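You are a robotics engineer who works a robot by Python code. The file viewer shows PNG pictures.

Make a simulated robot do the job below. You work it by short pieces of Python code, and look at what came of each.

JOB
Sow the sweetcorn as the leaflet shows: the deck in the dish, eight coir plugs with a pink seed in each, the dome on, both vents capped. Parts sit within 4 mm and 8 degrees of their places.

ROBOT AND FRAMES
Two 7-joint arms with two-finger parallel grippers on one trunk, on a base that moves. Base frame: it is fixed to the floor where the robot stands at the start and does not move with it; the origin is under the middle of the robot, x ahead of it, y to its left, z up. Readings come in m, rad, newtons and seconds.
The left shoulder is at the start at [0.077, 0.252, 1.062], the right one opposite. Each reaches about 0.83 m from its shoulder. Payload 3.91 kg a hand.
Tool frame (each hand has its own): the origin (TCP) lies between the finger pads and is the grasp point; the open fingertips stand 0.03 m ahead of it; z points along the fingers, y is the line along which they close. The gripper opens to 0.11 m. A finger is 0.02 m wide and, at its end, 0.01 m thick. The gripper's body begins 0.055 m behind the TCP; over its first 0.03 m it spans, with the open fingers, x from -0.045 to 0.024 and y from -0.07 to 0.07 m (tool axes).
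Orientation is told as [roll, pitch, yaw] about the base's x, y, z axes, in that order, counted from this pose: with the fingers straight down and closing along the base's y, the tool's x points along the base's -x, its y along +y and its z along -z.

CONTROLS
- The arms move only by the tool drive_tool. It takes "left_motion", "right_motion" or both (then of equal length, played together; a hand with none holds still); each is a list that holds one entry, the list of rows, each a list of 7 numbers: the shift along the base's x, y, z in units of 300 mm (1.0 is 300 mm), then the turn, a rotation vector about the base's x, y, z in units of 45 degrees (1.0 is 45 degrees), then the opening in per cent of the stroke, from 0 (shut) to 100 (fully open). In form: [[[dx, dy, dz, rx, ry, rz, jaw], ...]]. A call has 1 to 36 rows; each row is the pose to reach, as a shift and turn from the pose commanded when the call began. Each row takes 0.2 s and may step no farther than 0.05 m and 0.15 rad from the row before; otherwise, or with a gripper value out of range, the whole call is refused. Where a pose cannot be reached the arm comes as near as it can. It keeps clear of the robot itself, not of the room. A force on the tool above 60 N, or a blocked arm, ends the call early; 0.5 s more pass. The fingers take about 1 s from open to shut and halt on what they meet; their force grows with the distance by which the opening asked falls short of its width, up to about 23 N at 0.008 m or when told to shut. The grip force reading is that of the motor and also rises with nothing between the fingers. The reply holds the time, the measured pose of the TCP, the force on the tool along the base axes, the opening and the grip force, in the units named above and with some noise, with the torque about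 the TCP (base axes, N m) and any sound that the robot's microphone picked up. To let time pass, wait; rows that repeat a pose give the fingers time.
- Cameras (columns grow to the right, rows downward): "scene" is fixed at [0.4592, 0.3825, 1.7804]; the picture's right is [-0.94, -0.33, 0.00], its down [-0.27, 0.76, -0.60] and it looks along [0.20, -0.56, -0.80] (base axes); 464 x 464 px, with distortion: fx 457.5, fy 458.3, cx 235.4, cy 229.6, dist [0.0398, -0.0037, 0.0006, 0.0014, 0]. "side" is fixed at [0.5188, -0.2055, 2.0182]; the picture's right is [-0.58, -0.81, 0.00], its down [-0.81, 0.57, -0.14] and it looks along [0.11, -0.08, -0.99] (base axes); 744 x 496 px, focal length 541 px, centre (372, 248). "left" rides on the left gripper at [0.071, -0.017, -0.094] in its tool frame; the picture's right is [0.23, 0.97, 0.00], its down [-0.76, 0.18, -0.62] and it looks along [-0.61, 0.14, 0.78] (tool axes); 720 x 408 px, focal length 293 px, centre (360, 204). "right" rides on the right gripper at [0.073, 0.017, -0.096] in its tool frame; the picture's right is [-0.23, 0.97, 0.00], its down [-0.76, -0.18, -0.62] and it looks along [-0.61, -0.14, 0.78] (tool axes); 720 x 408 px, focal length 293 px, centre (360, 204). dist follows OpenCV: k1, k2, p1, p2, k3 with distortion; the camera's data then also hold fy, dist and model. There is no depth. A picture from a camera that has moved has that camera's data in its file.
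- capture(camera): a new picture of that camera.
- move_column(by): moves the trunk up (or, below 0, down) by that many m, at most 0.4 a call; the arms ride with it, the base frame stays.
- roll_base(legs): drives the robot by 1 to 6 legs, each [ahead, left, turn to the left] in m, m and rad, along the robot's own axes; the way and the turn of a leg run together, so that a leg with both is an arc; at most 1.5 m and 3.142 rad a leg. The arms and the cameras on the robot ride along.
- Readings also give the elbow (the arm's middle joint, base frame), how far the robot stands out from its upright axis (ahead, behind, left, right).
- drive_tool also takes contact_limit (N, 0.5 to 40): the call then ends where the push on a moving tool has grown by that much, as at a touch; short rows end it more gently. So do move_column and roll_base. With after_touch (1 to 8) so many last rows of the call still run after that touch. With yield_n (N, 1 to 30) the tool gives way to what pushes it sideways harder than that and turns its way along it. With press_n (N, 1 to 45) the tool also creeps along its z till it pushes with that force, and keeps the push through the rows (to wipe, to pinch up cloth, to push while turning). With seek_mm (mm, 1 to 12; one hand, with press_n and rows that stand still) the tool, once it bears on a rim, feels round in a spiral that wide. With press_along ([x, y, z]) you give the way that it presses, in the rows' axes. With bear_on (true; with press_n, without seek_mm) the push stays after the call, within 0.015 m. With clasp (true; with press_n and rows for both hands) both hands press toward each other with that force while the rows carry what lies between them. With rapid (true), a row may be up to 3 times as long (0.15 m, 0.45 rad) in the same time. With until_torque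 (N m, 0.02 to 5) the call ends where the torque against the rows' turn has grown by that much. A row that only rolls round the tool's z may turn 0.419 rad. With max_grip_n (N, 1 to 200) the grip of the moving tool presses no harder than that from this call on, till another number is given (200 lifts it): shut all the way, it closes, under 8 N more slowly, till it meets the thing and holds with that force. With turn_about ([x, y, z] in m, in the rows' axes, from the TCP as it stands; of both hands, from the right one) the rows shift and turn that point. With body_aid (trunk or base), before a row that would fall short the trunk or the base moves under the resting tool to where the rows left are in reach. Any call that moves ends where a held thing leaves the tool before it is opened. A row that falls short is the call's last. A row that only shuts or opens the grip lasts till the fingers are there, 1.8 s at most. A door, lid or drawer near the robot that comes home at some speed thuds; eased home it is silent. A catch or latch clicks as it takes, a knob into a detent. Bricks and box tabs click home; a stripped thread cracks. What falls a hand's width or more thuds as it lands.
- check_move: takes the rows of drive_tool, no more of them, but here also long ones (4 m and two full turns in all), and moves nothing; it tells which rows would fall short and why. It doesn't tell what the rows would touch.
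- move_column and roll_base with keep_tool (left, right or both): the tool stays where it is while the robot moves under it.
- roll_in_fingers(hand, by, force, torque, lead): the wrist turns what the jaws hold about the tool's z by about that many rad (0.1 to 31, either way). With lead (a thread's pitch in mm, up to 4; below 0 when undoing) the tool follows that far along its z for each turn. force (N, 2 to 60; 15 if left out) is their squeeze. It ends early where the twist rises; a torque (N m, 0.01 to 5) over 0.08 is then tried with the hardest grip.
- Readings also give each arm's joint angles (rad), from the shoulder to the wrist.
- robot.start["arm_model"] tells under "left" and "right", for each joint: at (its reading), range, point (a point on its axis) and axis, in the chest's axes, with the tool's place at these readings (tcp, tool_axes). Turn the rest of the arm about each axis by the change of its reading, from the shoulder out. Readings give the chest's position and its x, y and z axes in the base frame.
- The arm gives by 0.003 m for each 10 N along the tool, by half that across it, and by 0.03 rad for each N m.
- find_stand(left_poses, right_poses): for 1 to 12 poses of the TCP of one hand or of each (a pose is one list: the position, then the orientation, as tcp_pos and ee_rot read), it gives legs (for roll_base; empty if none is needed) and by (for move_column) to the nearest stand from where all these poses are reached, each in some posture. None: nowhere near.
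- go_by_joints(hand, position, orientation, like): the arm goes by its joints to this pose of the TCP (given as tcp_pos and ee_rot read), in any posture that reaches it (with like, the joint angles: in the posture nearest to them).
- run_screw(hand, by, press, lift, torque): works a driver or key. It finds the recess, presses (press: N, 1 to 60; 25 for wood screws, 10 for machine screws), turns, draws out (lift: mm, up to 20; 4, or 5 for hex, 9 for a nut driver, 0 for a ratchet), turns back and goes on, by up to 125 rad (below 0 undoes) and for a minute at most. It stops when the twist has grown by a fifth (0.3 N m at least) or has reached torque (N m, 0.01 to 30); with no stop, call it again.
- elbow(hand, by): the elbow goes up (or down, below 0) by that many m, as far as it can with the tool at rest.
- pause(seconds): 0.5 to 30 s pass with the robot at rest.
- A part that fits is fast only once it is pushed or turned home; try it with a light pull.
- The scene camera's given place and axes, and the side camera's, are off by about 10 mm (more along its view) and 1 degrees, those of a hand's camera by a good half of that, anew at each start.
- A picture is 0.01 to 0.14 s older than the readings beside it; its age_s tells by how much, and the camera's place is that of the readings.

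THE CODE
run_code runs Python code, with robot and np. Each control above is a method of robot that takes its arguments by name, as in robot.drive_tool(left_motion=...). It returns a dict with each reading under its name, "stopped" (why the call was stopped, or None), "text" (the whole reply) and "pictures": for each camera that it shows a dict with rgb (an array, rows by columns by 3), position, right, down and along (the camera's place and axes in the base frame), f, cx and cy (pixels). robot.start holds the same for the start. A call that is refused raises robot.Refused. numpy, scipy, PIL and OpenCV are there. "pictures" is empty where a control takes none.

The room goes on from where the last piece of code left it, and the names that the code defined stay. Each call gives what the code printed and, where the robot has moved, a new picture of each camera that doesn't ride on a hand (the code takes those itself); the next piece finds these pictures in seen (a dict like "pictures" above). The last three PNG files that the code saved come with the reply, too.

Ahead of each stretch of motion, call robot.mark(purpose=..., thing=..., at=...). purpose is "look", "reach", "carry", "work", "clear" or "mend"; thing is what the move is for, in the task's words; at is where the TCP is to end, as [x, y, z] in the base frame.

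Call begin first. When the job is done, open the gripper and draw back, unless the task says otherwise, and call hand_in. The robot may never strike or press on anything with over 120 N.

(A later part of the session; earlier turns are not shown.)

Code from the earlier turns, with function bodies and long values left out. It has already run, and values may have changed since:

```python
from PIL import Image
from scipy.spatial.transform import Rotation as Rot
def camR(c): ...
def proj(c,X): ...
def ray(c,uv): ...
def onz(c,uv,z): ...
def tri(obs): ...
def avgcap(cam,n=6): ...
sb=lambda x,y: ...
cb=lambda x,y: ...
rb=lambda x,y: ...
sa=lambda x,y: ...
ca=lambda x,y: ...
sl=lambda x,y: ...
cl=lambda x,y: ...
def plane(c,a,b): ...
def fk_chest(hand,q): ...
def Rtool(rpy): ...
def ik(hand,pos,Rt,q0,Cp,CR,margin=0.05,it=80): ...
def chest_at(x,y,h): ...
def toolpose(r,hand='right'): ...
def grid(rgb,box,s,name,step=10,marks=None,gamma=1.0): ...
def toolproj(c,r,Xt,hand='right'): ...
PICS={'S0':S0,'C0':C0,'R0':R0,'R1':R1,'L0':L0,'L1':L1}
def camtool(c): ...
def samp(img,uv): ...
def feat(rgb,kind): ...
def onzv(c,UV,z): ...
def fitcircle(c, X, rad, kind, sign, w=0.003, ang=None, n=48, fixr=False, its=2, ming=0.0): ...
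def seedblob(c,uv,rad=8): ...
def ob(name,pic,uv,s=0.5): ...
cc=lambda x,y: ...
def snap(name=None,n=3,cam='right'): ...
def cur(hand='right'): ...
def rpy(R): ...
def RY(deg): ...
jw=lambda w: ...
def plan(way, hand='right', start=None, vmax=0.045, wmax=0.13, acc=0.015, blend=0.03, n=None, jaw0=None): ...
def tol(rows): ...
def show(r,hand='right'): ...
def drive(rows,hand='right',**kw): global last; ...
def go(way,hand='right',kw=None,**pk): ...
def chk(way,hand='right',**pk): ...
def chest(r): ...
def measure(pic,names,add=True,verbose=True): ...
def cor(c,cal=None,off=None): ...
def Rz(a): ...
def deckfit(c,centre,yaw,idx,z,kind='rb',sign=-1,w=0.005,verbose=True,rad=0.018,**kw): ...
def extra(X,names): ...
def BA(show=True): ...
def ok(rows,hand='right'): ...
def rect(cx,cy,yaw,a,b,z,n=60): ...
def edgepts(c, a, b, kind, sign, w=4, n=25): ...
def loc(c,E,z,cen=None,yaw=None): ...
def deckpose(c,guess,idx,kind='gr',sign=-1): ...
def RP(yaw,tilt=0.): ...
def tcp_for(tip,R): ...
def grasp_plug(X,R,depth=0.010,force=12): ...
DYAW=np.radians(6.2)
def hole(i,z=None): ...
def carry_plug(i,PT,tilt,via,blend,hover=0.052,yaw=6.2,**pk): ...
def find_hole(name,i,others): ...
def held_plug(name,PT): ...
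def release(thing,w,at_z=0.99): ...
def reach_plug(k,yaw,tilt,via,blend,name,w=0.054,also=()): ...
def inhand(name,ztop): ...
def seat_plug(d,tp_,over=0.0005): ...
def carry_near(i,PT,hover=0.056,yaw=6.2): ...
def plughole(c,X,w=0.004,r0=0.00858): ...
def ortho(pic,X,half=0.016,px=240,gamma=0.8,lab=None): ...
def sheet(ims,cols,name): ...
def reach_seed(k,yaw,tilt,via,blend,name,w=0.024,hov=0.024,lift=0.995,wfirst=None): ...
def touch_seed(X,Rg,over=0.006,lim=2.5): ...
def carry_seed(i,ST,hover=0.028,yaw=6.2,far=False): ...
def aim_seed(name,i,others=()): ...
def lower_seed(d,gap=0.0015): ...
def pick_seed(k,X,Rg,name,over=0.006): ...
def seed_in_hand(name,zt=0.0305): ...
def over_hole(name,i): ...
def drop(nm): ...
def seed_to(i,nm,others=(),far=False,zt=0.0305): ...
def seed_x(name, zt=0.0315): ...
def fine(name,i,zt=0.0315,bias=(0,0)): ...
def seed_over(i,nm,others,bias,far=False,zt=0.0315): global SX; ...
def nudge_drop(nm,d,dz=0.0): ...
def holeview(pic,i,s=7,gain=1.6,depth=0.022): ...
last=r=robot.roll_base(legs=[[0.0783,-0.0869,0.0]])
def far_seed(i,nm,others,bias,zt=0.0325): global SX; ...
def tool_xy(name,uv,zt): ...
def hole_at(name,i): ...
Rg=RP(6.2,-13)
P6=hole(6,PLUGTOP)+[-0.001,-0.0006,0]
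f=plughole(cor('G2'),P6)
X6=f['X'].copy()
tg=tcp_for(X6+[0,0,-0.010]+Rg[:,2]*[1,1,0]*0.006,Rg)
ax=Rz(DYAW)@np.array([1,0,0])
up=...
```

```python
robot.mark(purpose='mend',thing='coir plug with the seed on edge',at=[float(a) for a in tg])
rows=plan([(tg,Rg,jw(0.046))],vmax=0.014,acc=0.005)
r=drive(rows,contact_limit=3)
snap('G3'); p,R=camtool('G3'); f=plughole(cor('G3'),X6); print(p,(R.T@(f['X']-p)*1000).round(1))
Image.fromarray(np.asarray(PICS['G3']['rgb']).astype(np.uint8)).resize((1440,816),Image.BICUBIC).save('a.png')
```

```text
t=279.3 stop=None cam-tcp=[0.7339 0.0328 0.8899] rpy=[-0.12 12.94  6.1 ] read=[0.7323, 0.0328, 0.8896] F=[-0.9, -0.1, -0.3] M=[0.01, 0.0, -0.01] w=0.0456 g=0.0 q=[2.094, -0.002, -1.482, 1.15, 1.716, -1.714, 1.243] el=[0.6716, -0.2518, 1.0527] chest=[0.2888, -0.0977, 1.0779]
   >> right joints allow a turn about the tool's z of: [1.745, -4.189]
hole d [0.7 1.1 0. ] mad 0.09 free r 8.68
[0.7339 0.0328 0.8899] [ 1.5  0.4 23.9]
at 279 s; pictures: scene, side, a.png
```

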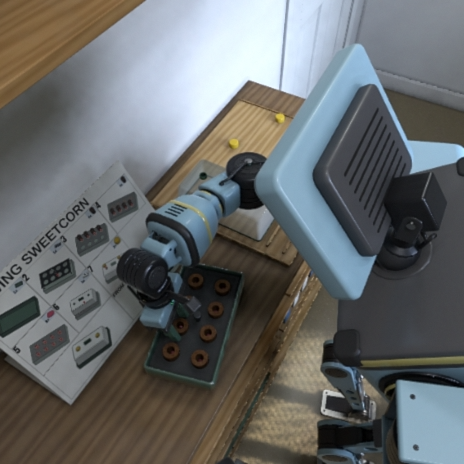

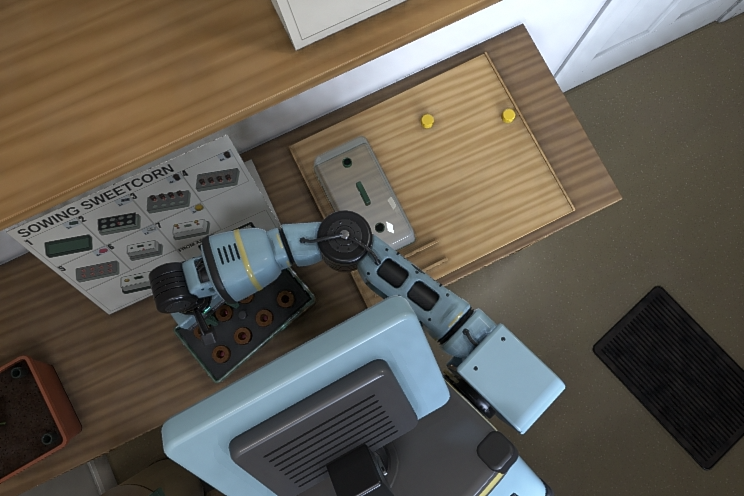

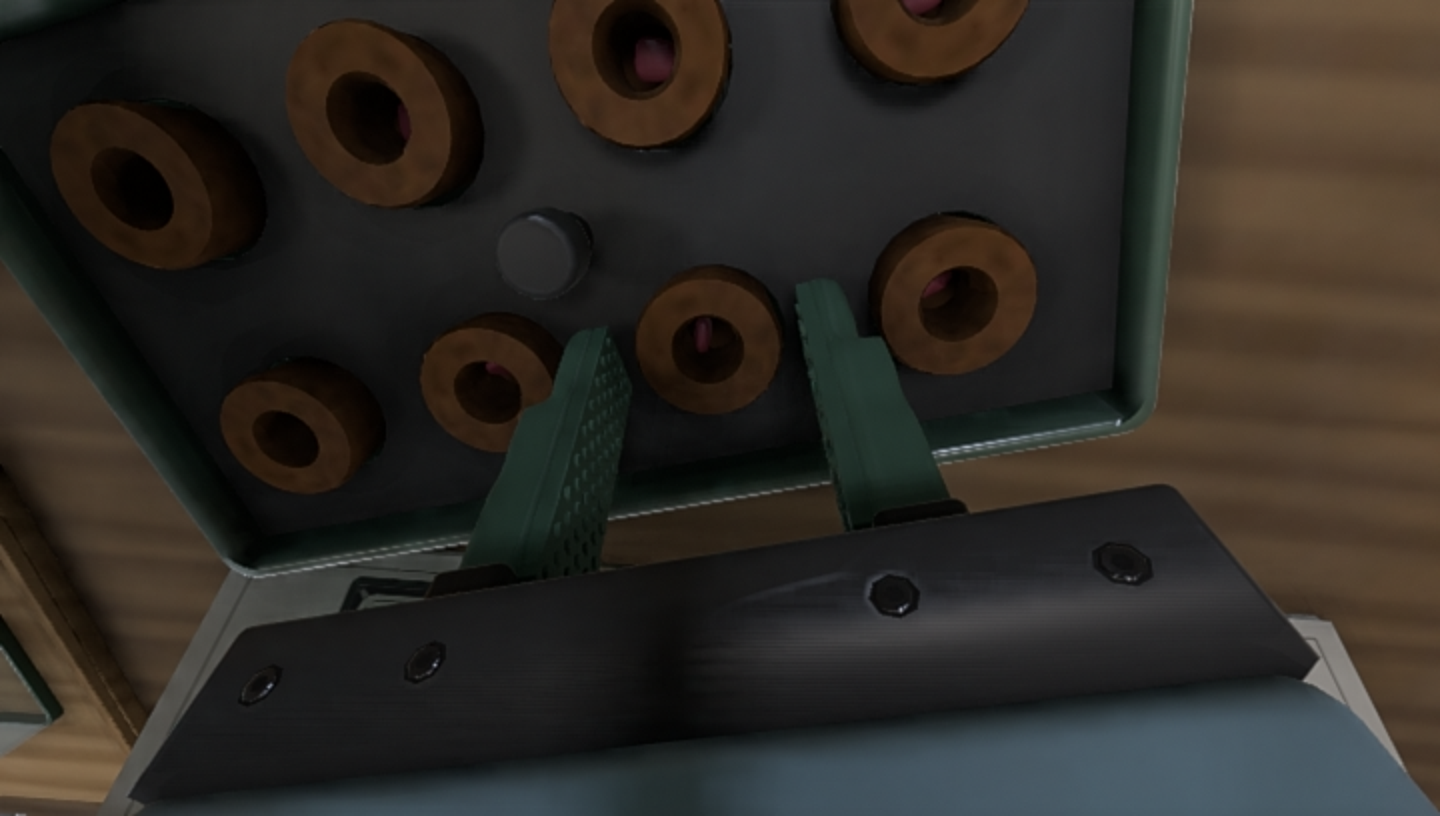

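```python
r=drive([[0,0,0,0,0,0,0]],max_grip_n=12)
snap('G4'); pG,RG=camtool('G4'); f=plughole(cor('G4'),X6); PT6=RG.T@(f['X']-pG); print(pG,(PT6*1000).round(1))
assert 0.030<last['right_width']<0.037
Rt=Rot.from_rotvec(ax*np.radians(-40)).as_matrix()@RG
up=pG+[0,0,0.075]; end=up+[0,-0.12,0.02]
rows=plan([(pG+[0,0,0.03],RG,0),(up,RG,0),(end,Rt,0)],vmax=0.03,acc=0.008,blend=0.02)
o=ok(rows); print(o,len(rows)); assert o[0]
robot.mark(purpose='mend',thing='coir plug with the seed on edge',at=[float(a) for a in end])
r=drive(rows)
snap('G5')
a=[grid(PICS[n]['rgb'],(305,120,405,220),6,None,step=0,gamma=0.7) for n in ('G4','G5')]
im=Image.new('RGB',(1200,600)); im.paste(a[0],(0,0)); im.paste(a[1],(600,0)); im.save('a.png')
```

```text
t=280.2 stop=None cam-tcp=[0.7331 0.0313 0.8895] rpy=[ 0.19 13.05  6.33] read=[0.7336, 0.0329, 0.8917] F=[0.3, -0.3, -0.2] M=[-0.02, 0.02, 0.0] w=0.0349 g=10.6 q=[2.093, 0.002, -1.478, 1.154, 1.716, -1.712, 1.243] el=[0.6729, -0.2545, 1.0564] chest=[0.2888, -0.0976, 1.0779]
   >> right joints allow a turn about the tool's z of: [1.745, -4.189]
hole d [-0.5 -0.7  0. ] mad 0.06 free r 8.61
[0.7331 0.0313 0.8895] [ 1.9 -0.  23.6]
(True, 'every row is in reach') 11
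t=282.9 stop=None cam-tcp=[ 0.7312 -0.0876  0.9861] rpy=[-40.57  10.29  -2.4 ] read=[0.7323, -0.086, 0.9868] F=[-0.6, -1.0, -0.1] M=[0.01, 0.02, 0.01] w=0.0349 g=11.0 q=[2.578, -0.075, -2.089, 1.19, 2.147, -2.011, 1.201] el=[0.6421, -0.238, 1.196] chest=[0.288, -0.0968, 1.078]
   >> right joints allow a turn about the tool's z of: [1.571, -4.189]
at 283 s; pictures: scene, side, a.png
```

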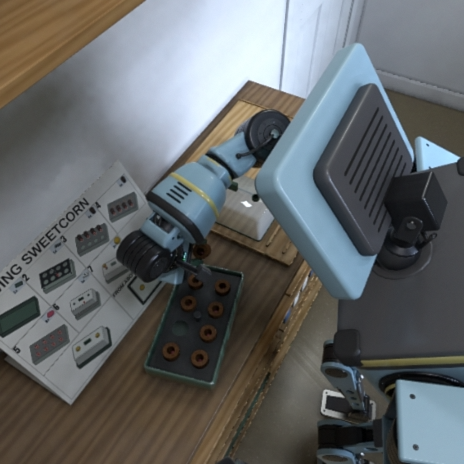

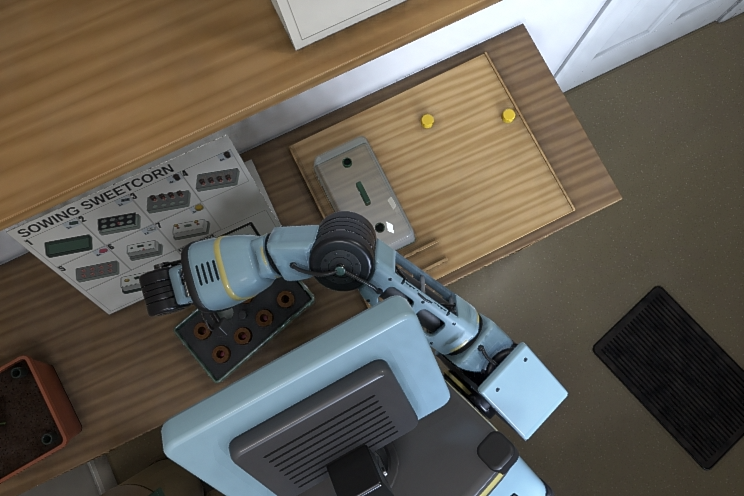

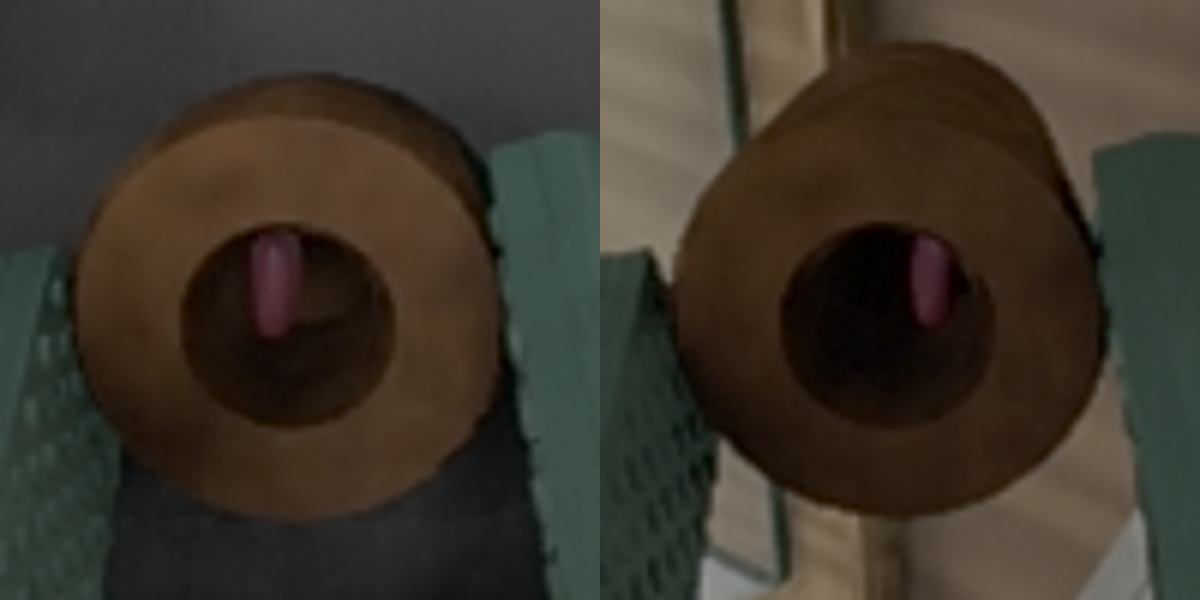

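```python
snap('G6',n=12)
def enh(n,box=(333,150,377,198),s=14,g=0.55,gain=1.6):
    return grid(np.clip(np.asarray(PICS[n]['rgb'],float)*gain,0,255),box,s,None,step=0,gamma=g)
a=[enh(n) for n in ('G4','G6')]
im=Image.new('RGB',(a[0].width*2,a[0].height)); im.paste(a[0],(0,0)); im.paste(a[1],(a[0].width,0)); im.save('a.png')
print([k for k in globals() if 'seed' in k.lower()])
```

```text
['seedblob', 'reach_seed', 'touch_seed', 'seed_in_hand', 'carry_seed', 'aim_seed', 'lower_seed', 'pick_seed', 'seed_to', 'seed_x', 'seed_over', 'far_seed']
at 283 s; pictures: a.png
```

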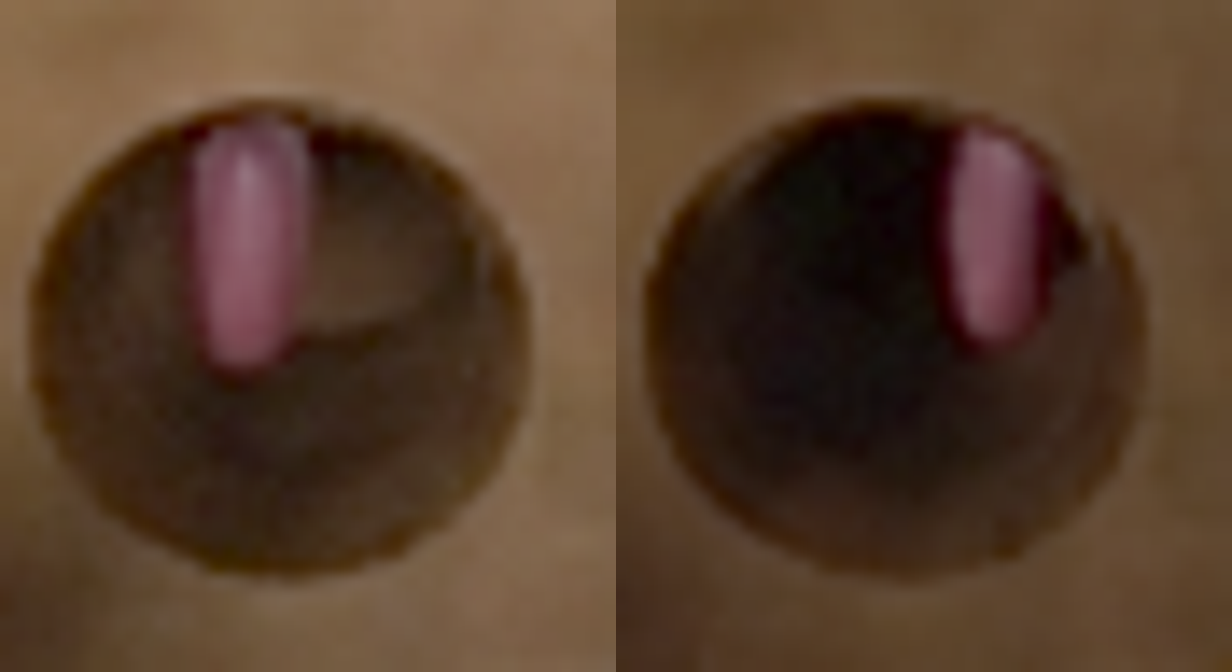

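```python
e=Rz(DYAW)@np.array([-np.cos(np.radians(50)),-np.sin(np.radians(50)),0])
R2=Rot.from_rotvec(np.cross([0,0,1],e)*np.radians(40)).as_matrix()@RG
print('plug axis',R2@RG.T@[0,0,1])
mid=np.array([0.745,0.05,0.985]); hov=pG+[0,0,0.056]
rows=plan([(mid,R2,0)],vmax=0.04,acc=0.012)
o=ok(rows); print(o,len(rows))
rows2=plan([(mid,R2,0),(hov,RG,0)],vmax=0.04,acc=0.012,blend=0.001); print(ok(rows2),len(rows2))
if o[0]:
    robot.mark(purpose='mend',thing='coir plug with the seed on edge',at=[float(a) for a in mid])
    r=drive(rows); snap('G7',n=8)
    a=[enh(n) for n in ('G6','G7')]
    im=Image.new('RGB',(a[0].width*2,a[0].height)); im.paste(a[0],(0,0)); im.paste(a[1],(a[0].width,0)); im.save('a.png')
```

```text
plug axis [-0.3576 -0.5341  0.766 ]
(True, 'every row is in reach') 13
(True, 'every row is in reach') 19
t=285.7 stop=None cam-tcp=[0.7455 0.0505 0.9839] rpy=[ 30.7  -13.54   5.89] read=[0.7445, 0.0508, 0.9842] F=[-0.3, 0.7, -0.7] M=[-0.03, 0.0, 0.02] w=0.0349 g=10.5 q=[2.499, 0.286, -1.796, 1.665, 1.773, -0.862, 1.388] el=[0.6642, -0.3535, 1.1781] chest=[0.2881, -0.0967, 1.076]
   >> right joints allow a turn about the tool's z of: [2.269, -4.363]
at 286 s; pictures: scene, side, a.png
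```

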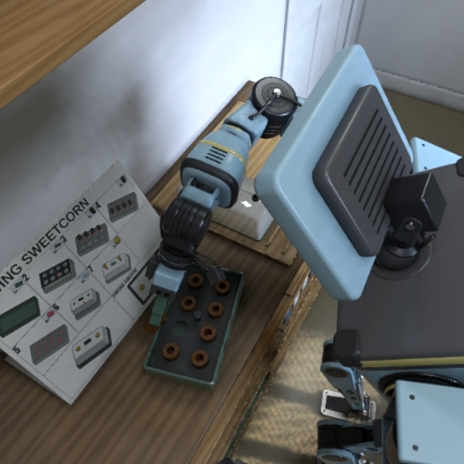

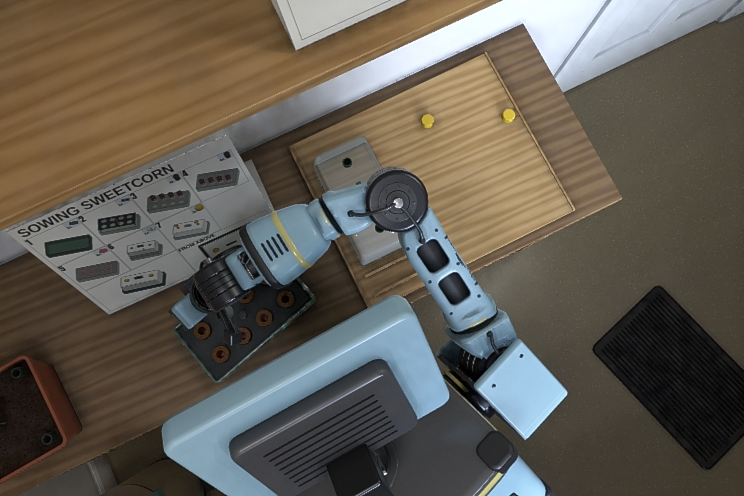

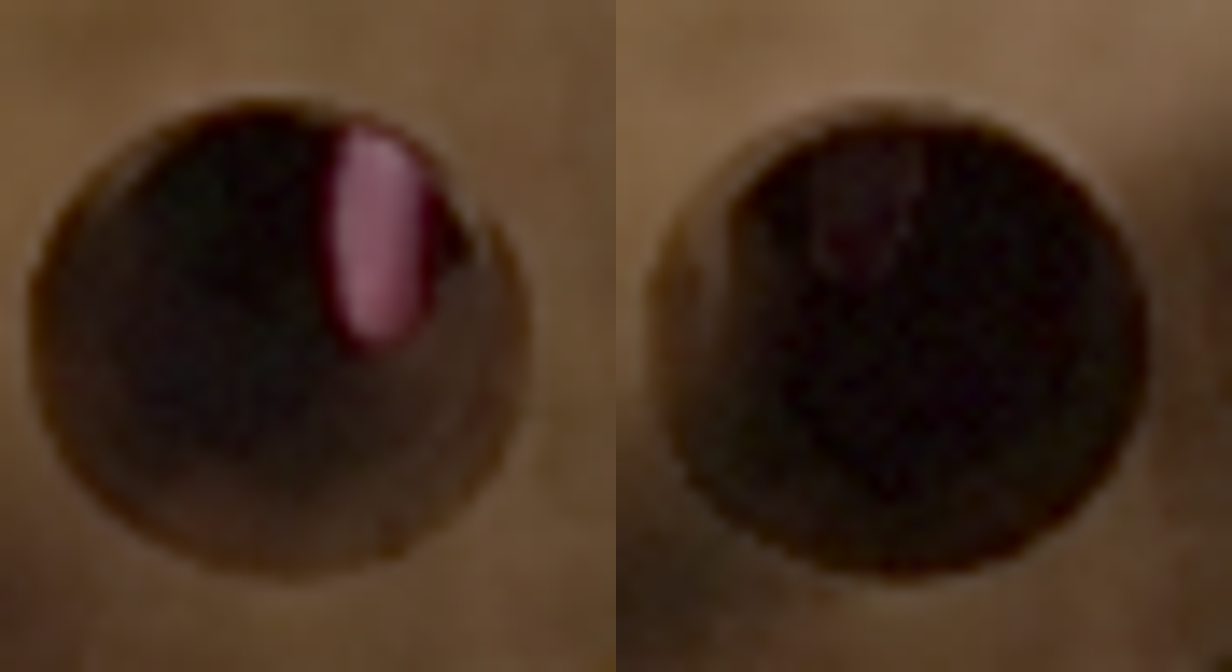

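```python
snap('G8',n=30)
Rp=RG.T@Rz(DYAW)  # plug axes in the tool frame
def plugmarks(n):
    c=cor(n); p,R=camtool(n); A=np.linspace(0,2*np.pi,60); out=[]
    for r_,d_,col in ((0.0086,0,'lime'),(0.007,-0.022,'cyan')):
        P=np.c_[r_*np.cos(A),r_*np.sin(A),np.full(60,d_)]
        out.append((proj(c,p+(PT6+P@Rp.T)@R.T),col))
    P=np.c_[np.zeros(12),np.zeros(12),np.linspace(0,-0.022,12)]; out.append((proj(c,p+(PT6+P@Rp.T)@R.T),'yellow'))
    return out
def enh2(n,gain,box=(333,146,377,198),s=10,g=0.6):
    return grid(np.clip(np.asarray(PICS[n]['rgb'],float)*gain,0,255),box,s,None,step=0,gamma=g,marks=plugmarks(n))
a=[enh2(n,g) for n,g in (('G4',2),('G6',2.5),('G8',8))]
im=Image.new('RGB',(a[0].width*3,a[0].height))
for i,x in enumerate(a): im.paste(x,(a[0].width*i,0))
im.save('a.png')
```

```text
at 286 s; pictures: a.png
```

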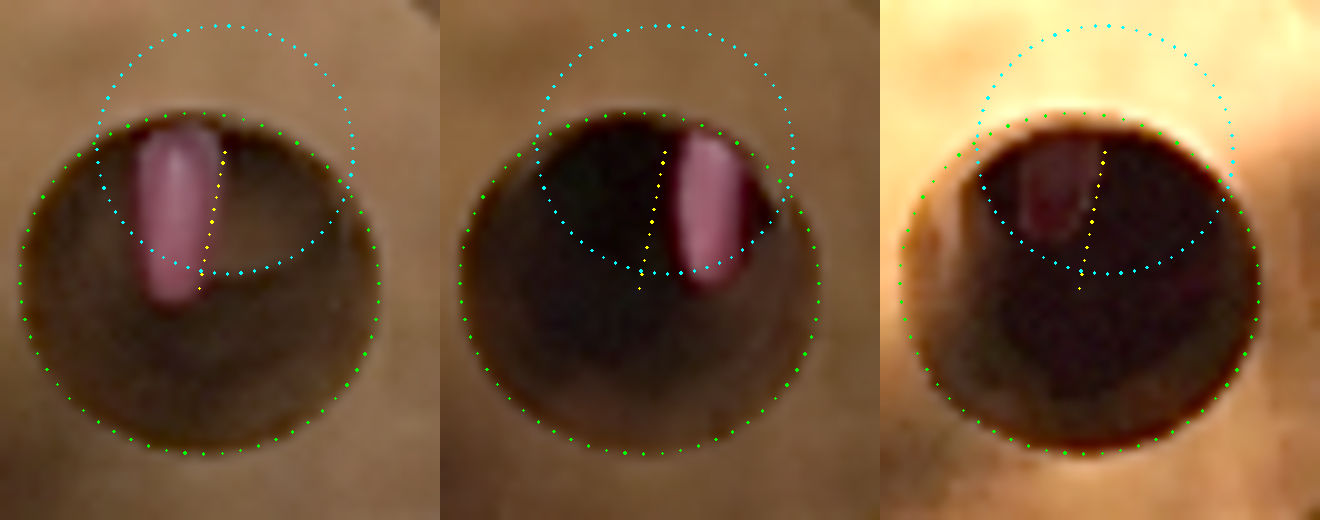

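```python
rows=plan([(hov,RG,0)],vmax=0.035,acc=0.010)
o=ok(rows); print(o,len(rows)); assert o[0]
robot.mark(purpose='mend',thing='coir plug with the seed on edge',at=[float(a) for a in hov])
r=drive(rows); snap('G9',n=10)
a=[enh2(n,g) for n,g in (('G4',2),('G8',8),('G9',2))]
im=Image.new('RGB',(a[0].width*3,a[0].height))
for i,x in enumerate(a): im.paste(x,(a[0].width*i,0))
im.save('a.png')
tp_,bt_,mk=held_plug('G9',PT6); Xh,mk2=find_hole('G9',6,[])
grid(PICS['G9']['rgb'],(200,0,520,260),4,'b.png',step=0,marks=mk+mk2,gamma=0.7)
print(tp_,bt_,Xh)
```

```text
(True, 'every row is in reach') 9
t=287.8 stop=None cam-tcp=[0.7328 0.0305 0.9476] rpy=[-0.03 12.9   6.47] read=[0.7332, 0.0305, 0.9474] F=[-0.3, -0.3, 0.8] M=[-0.01, -0.01, 0.0] w=0.0349 g=10.9 q=[2.419, -0.019, -1.827, 1.134, 2.15, -1.557, 1.154] el=[0.6591, -0.2503, 1.1548] chest=[0.2874, -0.0974, 1.0775]
   >> right joints allow a turn about the tool's z of: [2.094, -4.189]
held top d [0. 0. 0.] r 8.61 bottom d [  0.4  -0.3 -43.5] 0.18
target arc d [ 0.7 -0.2  1. ] r 18.92 0.24
  fixed r d [0.3 0.1 1. ]
[0.7257 0.0297 0.9251] [0.7261 0.0293 0.8816] [0.728  0.0325 0.8523]
at 288 s; pictures: scene, side, a.png, b.png
```

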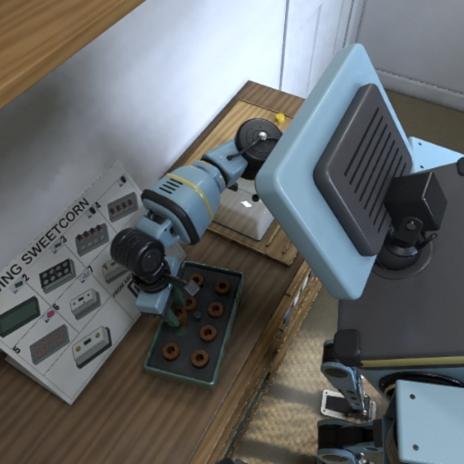

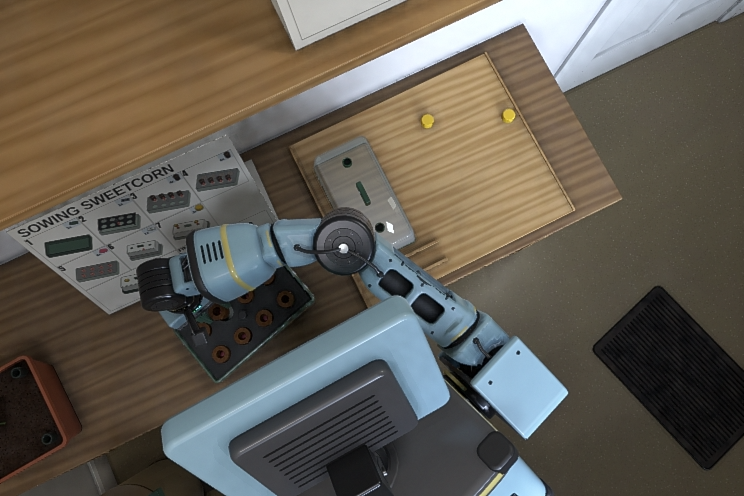

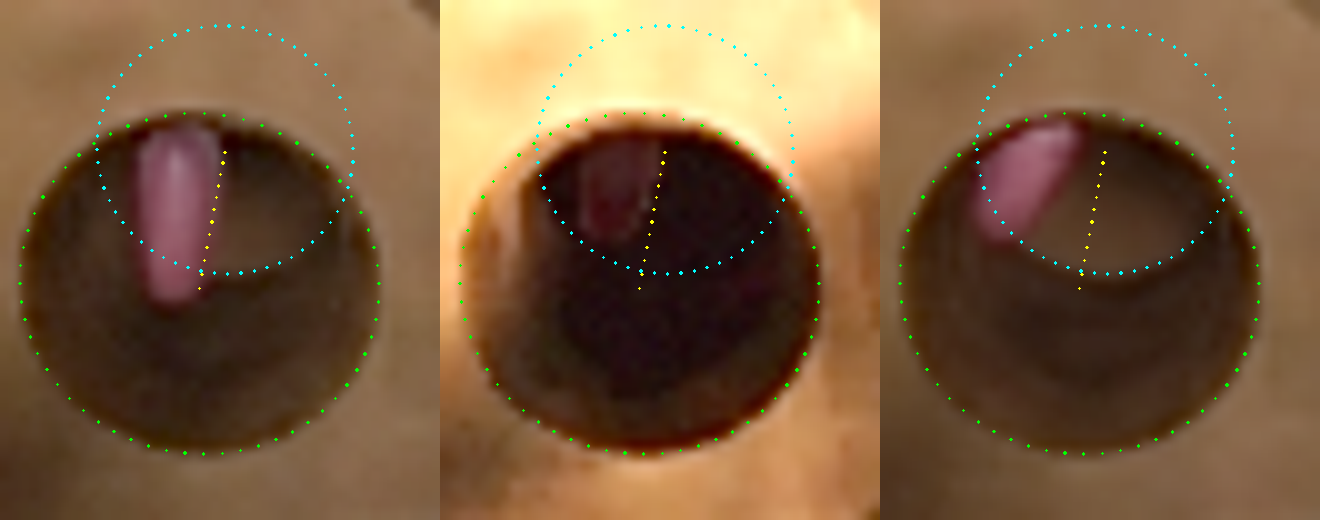

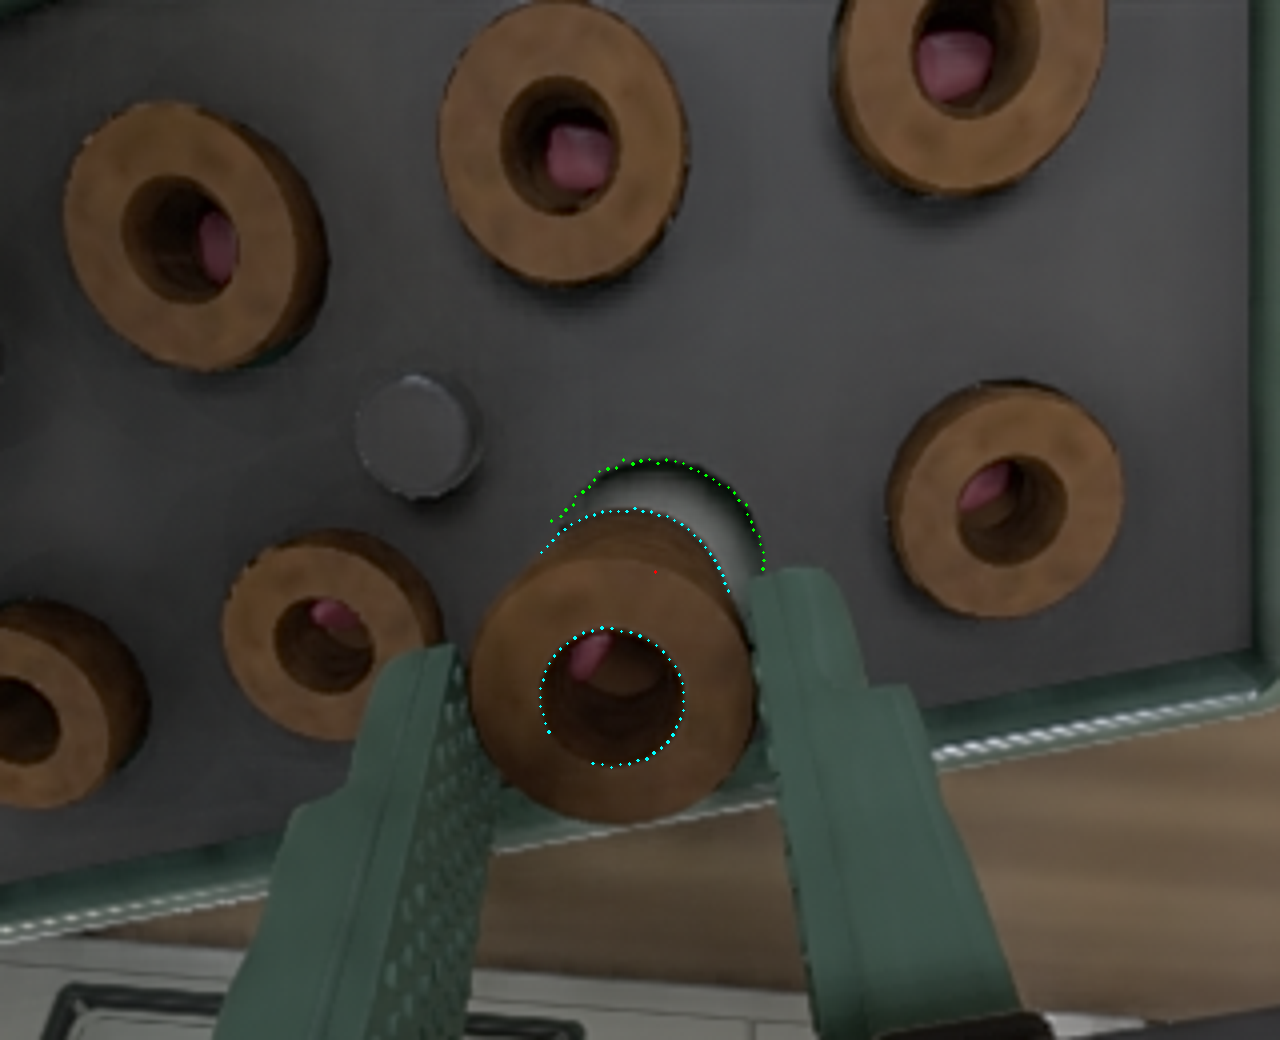

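```python
def pinkmap(n,box=(333,146,377,198),s=10):
    a=np.asarray(PICS[n]['rgb'],float)+2.0
    m=(a[...,0]+a[...,2]*0.6)/(a[...,1]*1.6)
    v=np.clip((m-0.9)/0.9,0,1)*255
    return grid(np.stack([v]*3,-1),box,s,None,step=0,marks=plugmarks(n))
names=('G4','G6','G8','G9')
a=[enh2(n,8,s=8) for n in names]; b=[pinkmap(n,s=8) for n in names]
im=Image.new('RGB',(a[0].width*4,a[0].height*2))
for i,(x,y) in enumerate(zip(a,b)): im.paste(x,(a[0].width*i,0)); im.paste(y,(a[0].width*i,a[0].height))
im.save('a.png')
```

```text
at 288 s; pictures: a.png
```

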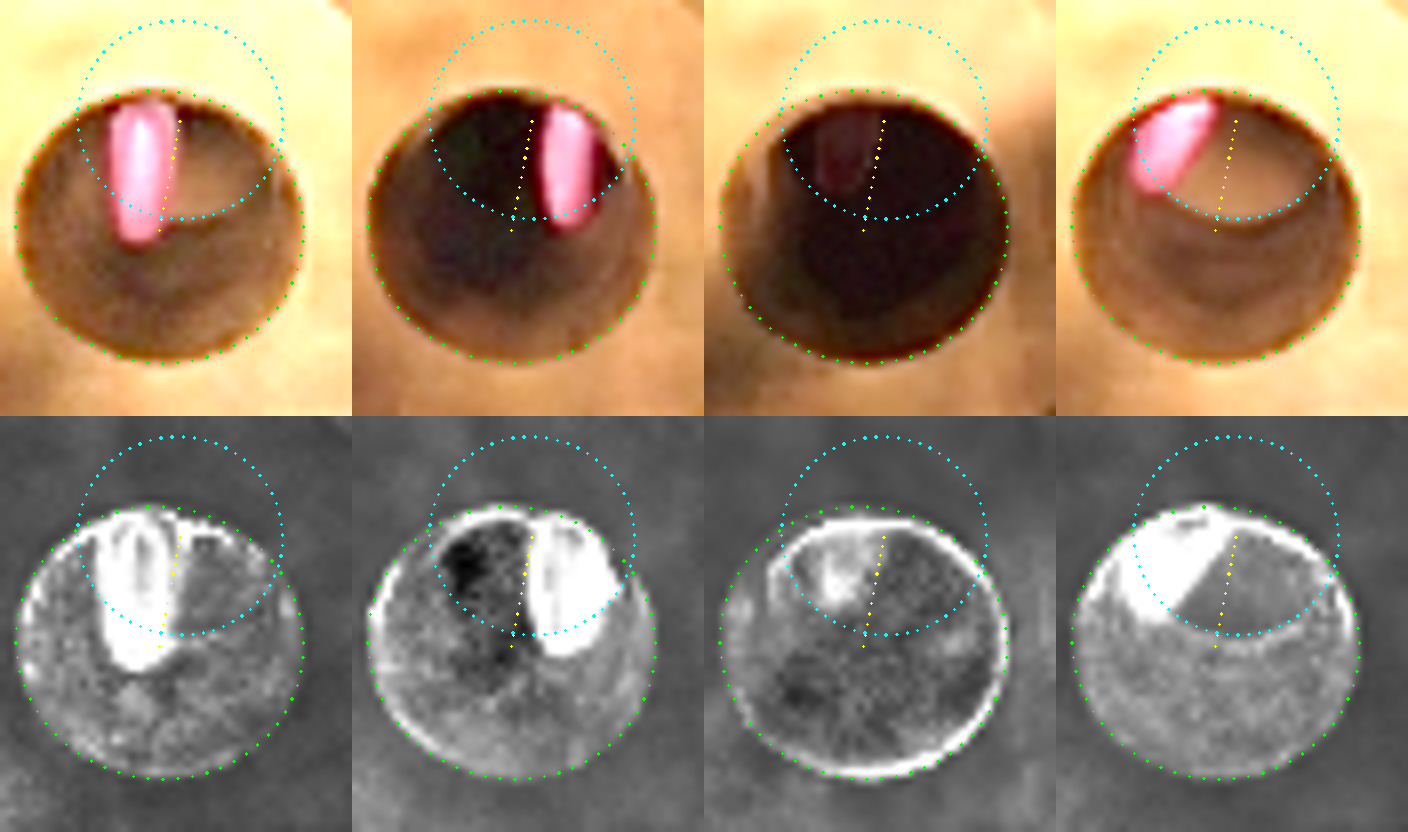

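```python
def inplug(n,uv,depth=0.014):
    c=cor(n); p,R=camtool(n); A=R@Rp; o=p+R@PT6
    out=[]
    for u,v in np.atleast_2d(uv):
        d=c['along']+c['right']*(u-c['cx'])/c['f']+c['down']*(v-c['cy'])/c['f']
        o2=A.T@(c['position']-o); d2=A.T@d; t=(-depth-o2[2])/d2[2]; out.append((o2+t*d2)[:2]*1000)
    return np.array(out)
px=lambda x,y,k=0: (333+(x-440*k)/10,146+y/10)
print('G4',inplug('G4',[px(172,303),px(180,128)]).round(1))
print('G6',inplug('G6',[px(708,290,1),px(708,130,1)]).round(1))
print('G9',inplug('G9',[px(992,235,2),px(1058,125,2),px(1030,225,2),px(1080,140,2)]).round(1))
def tiltR(az,th):
    e=Rz(DYAW)@np.array([np.cos(np.radians(az)),np.sin(np.radians(az)),0])
    return Rot.from_rotvec(np.cross([0,0,1],e)*np.radians(th)).as_matrix()@RG,e
p,R=cur()
for th,sw,dz in ((18,0.03,0.01),(18,0.05,0.01),(25,0.07,0.015),(35,0.11,0.02),(50,0.15,0.04),(55,0.17,0.05)):
    R3,e=tiltR(48,th); rows=plan([(p-e*sw+[0,0,dz],R3,0)],vmax=0.04,acc=0.012); o=ok(rows); print(th,sw,len(rows),o[0],o[1][:140])
```

```text
G4 [[ 5.2 -3.7]
 [-4.  -1. ]]
G6 [[ 5.5  1.5]
 [-3.   3.5]]
G9 [[ 0.8 -5.8]
 [-4.2 -1. ]
 [ 0.7 -3.8]
 [-3.2 -0.1]]
18 0.03 6 True every row is in reach
18 0.05 6 True every row is in reach
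25 0.07 7 True every row is in reach
35 0.11 8 True every row is in reach
50 0.15 10 True every row is in reach
55 0.17 11 False right hand would fall short: row 10, 11 (row 10: joint 5, 6 at its end (1 is at the shoulder); short by 0.01 m and 0.07 rad; the last pose i
at 288 s; pictures: scene, side
```

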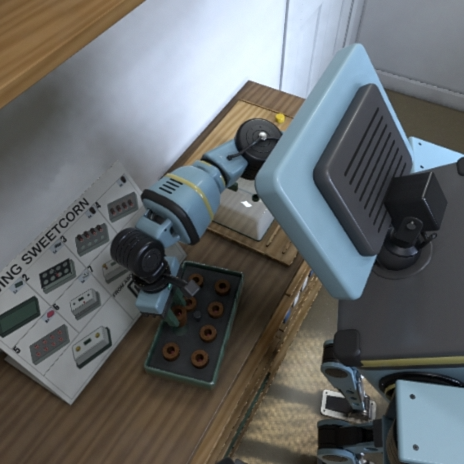

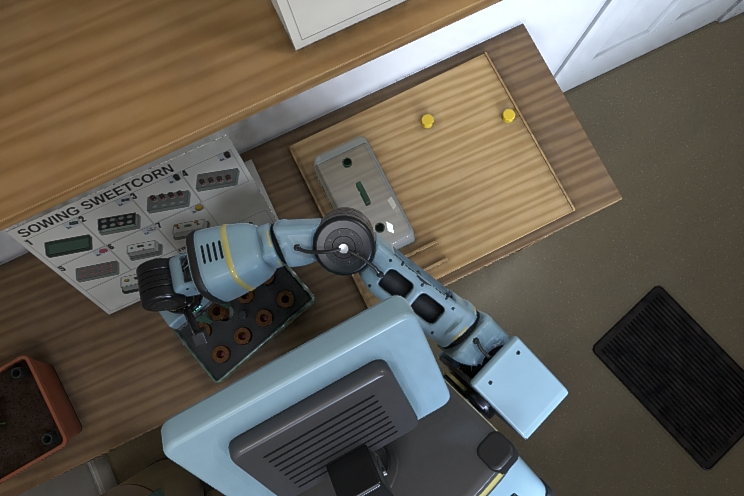

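```python
pH,_=cur()
def tilt_to(th,name,az=44,vmax=0.035):
    R3,e=tiltR(az,th); tgp=pH-e*0.003*th*(0.6 if th<=25 else 1)+[0,0,0.0007*th]
    rows=plan([(tgp,R3,0)],vmax=vmax,acc=0.012); o=ok(rows); assert o[0],o[1]
    robot.mark(purpose='mend',thing='coir plug with the seed on edge',at=[float(a) for a in tgp])
    r=drive(rows); snap(name,n=10); return r
def showseed(names,gains):
    a=[enh2(n,g) for n,g in zip(names,gains)]
    im=Image.new('RGB',(a[0].width*len(a),a[0].height))
    for i,x in enumerate(a): im.paste(x,(a[0].width*i,0))
    im.save('a.png')
tilt_to(22,'G10'); showseed(('G9','G10','G10'),(2,2,6))
```

```text
t=289.3 stop=None cam-tcp=[ 0.708  -0.0004  0.9617] rpy=[-16.87  28.3    0.19] read=[0.7083, 0.0015, 0.9628] F=[-0.1, 0.3, -0.5] M=[0.02, -0.01, -0.03] w=0.0349 g=10.8 q=[2.386, -0.124, -1.869, 0.932, 2.309, -1.932, 1.143] el=[0.651, -0.2154, 1.1431] chest=[0.2877, -0.0973, 1.0789]
   >> right joints allow a turn about the tool's z of: [1.047, -4.189]
at 289 s; pictures: scene, side, a.png
```

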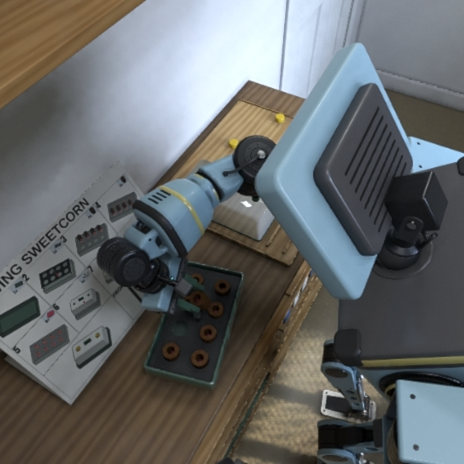

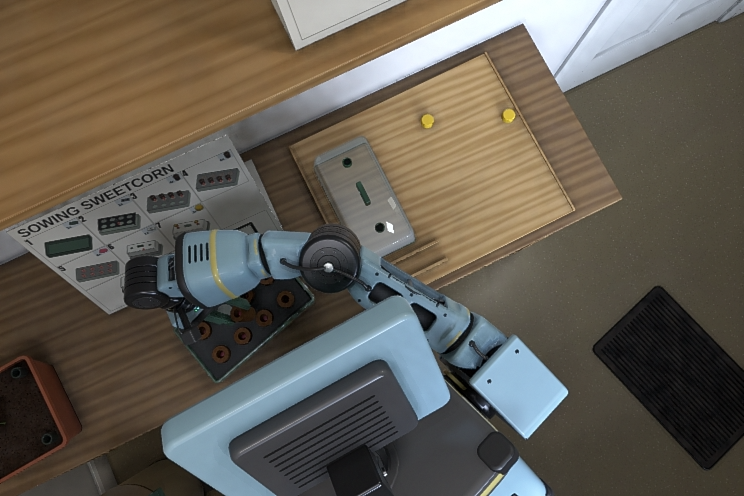

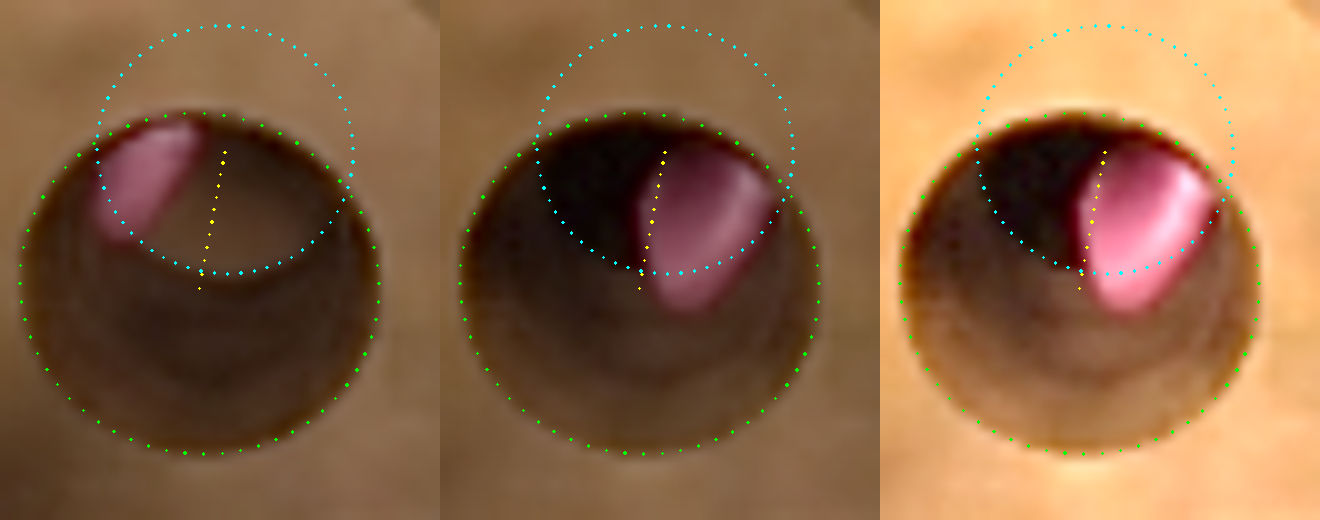

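```python
hov2=pH+np.r_[(Xh-bt_)[:2]*0.7,-0.002]
rows=plan([(hov2,RG,0)],vmax=0.025,acc=0.008)
o=ok(rows); print(o,len(rows)); assert o[0]
robot.mark(purpose='mend',thing='coir plug with the seed on edge',at=[float(a) for a in hov2])
r=drive(rows); snap('G11',n=10); showseed(('G10','G11','G11'),(2,2,5))
tp_,bt_,mk=held_plug('G11',PT6); Xh,mk2=find_hole('G11',6,[])
grid(PICS['G11']['rgb'],(200,0,520,260),4,'b.png',step=0,marks=mk+mk2,gamma=0.7)
print(tp_,bt_,Xh)
```

```text
(True, 'every row is in reach') 6
t=291.0 stop=None cam-tcp=[0.7349 0.0332 0.9457] rpy=[ 0.28 13.12  6.53] read=[0.7345, 0.0356, 0.9447] F=[1.1, -0.7, -0.1] M=[0.0, 0.02, -0.03] w=0.0349 g=10.8 q=[2.419, -0.033, -1.843, 1.11, 2.169, -1.55, 1.136] el=[0.6557, -0.2426, 1.1537] chest=[0.2885, -0.0973, 1.077]
   >> right joints allow a turn about the tool's z of: [2.094, -4.189]
held top d [0.1 0.  0. ] r 8.58 bottom d [  0.4   0.2 -43.5] 0.12
target arc d [ 0.3 -0.5  1. ] r 18.36 0.19
  fixed r d [ 0.5 -0.6  1. ]
[0.7277 0.0325 0.9231] [0.7281 0.0327 0.8796] [0.7282 0.0318 0.8523]
at 291 s; pictures: scene, side, a.png, b.png
```

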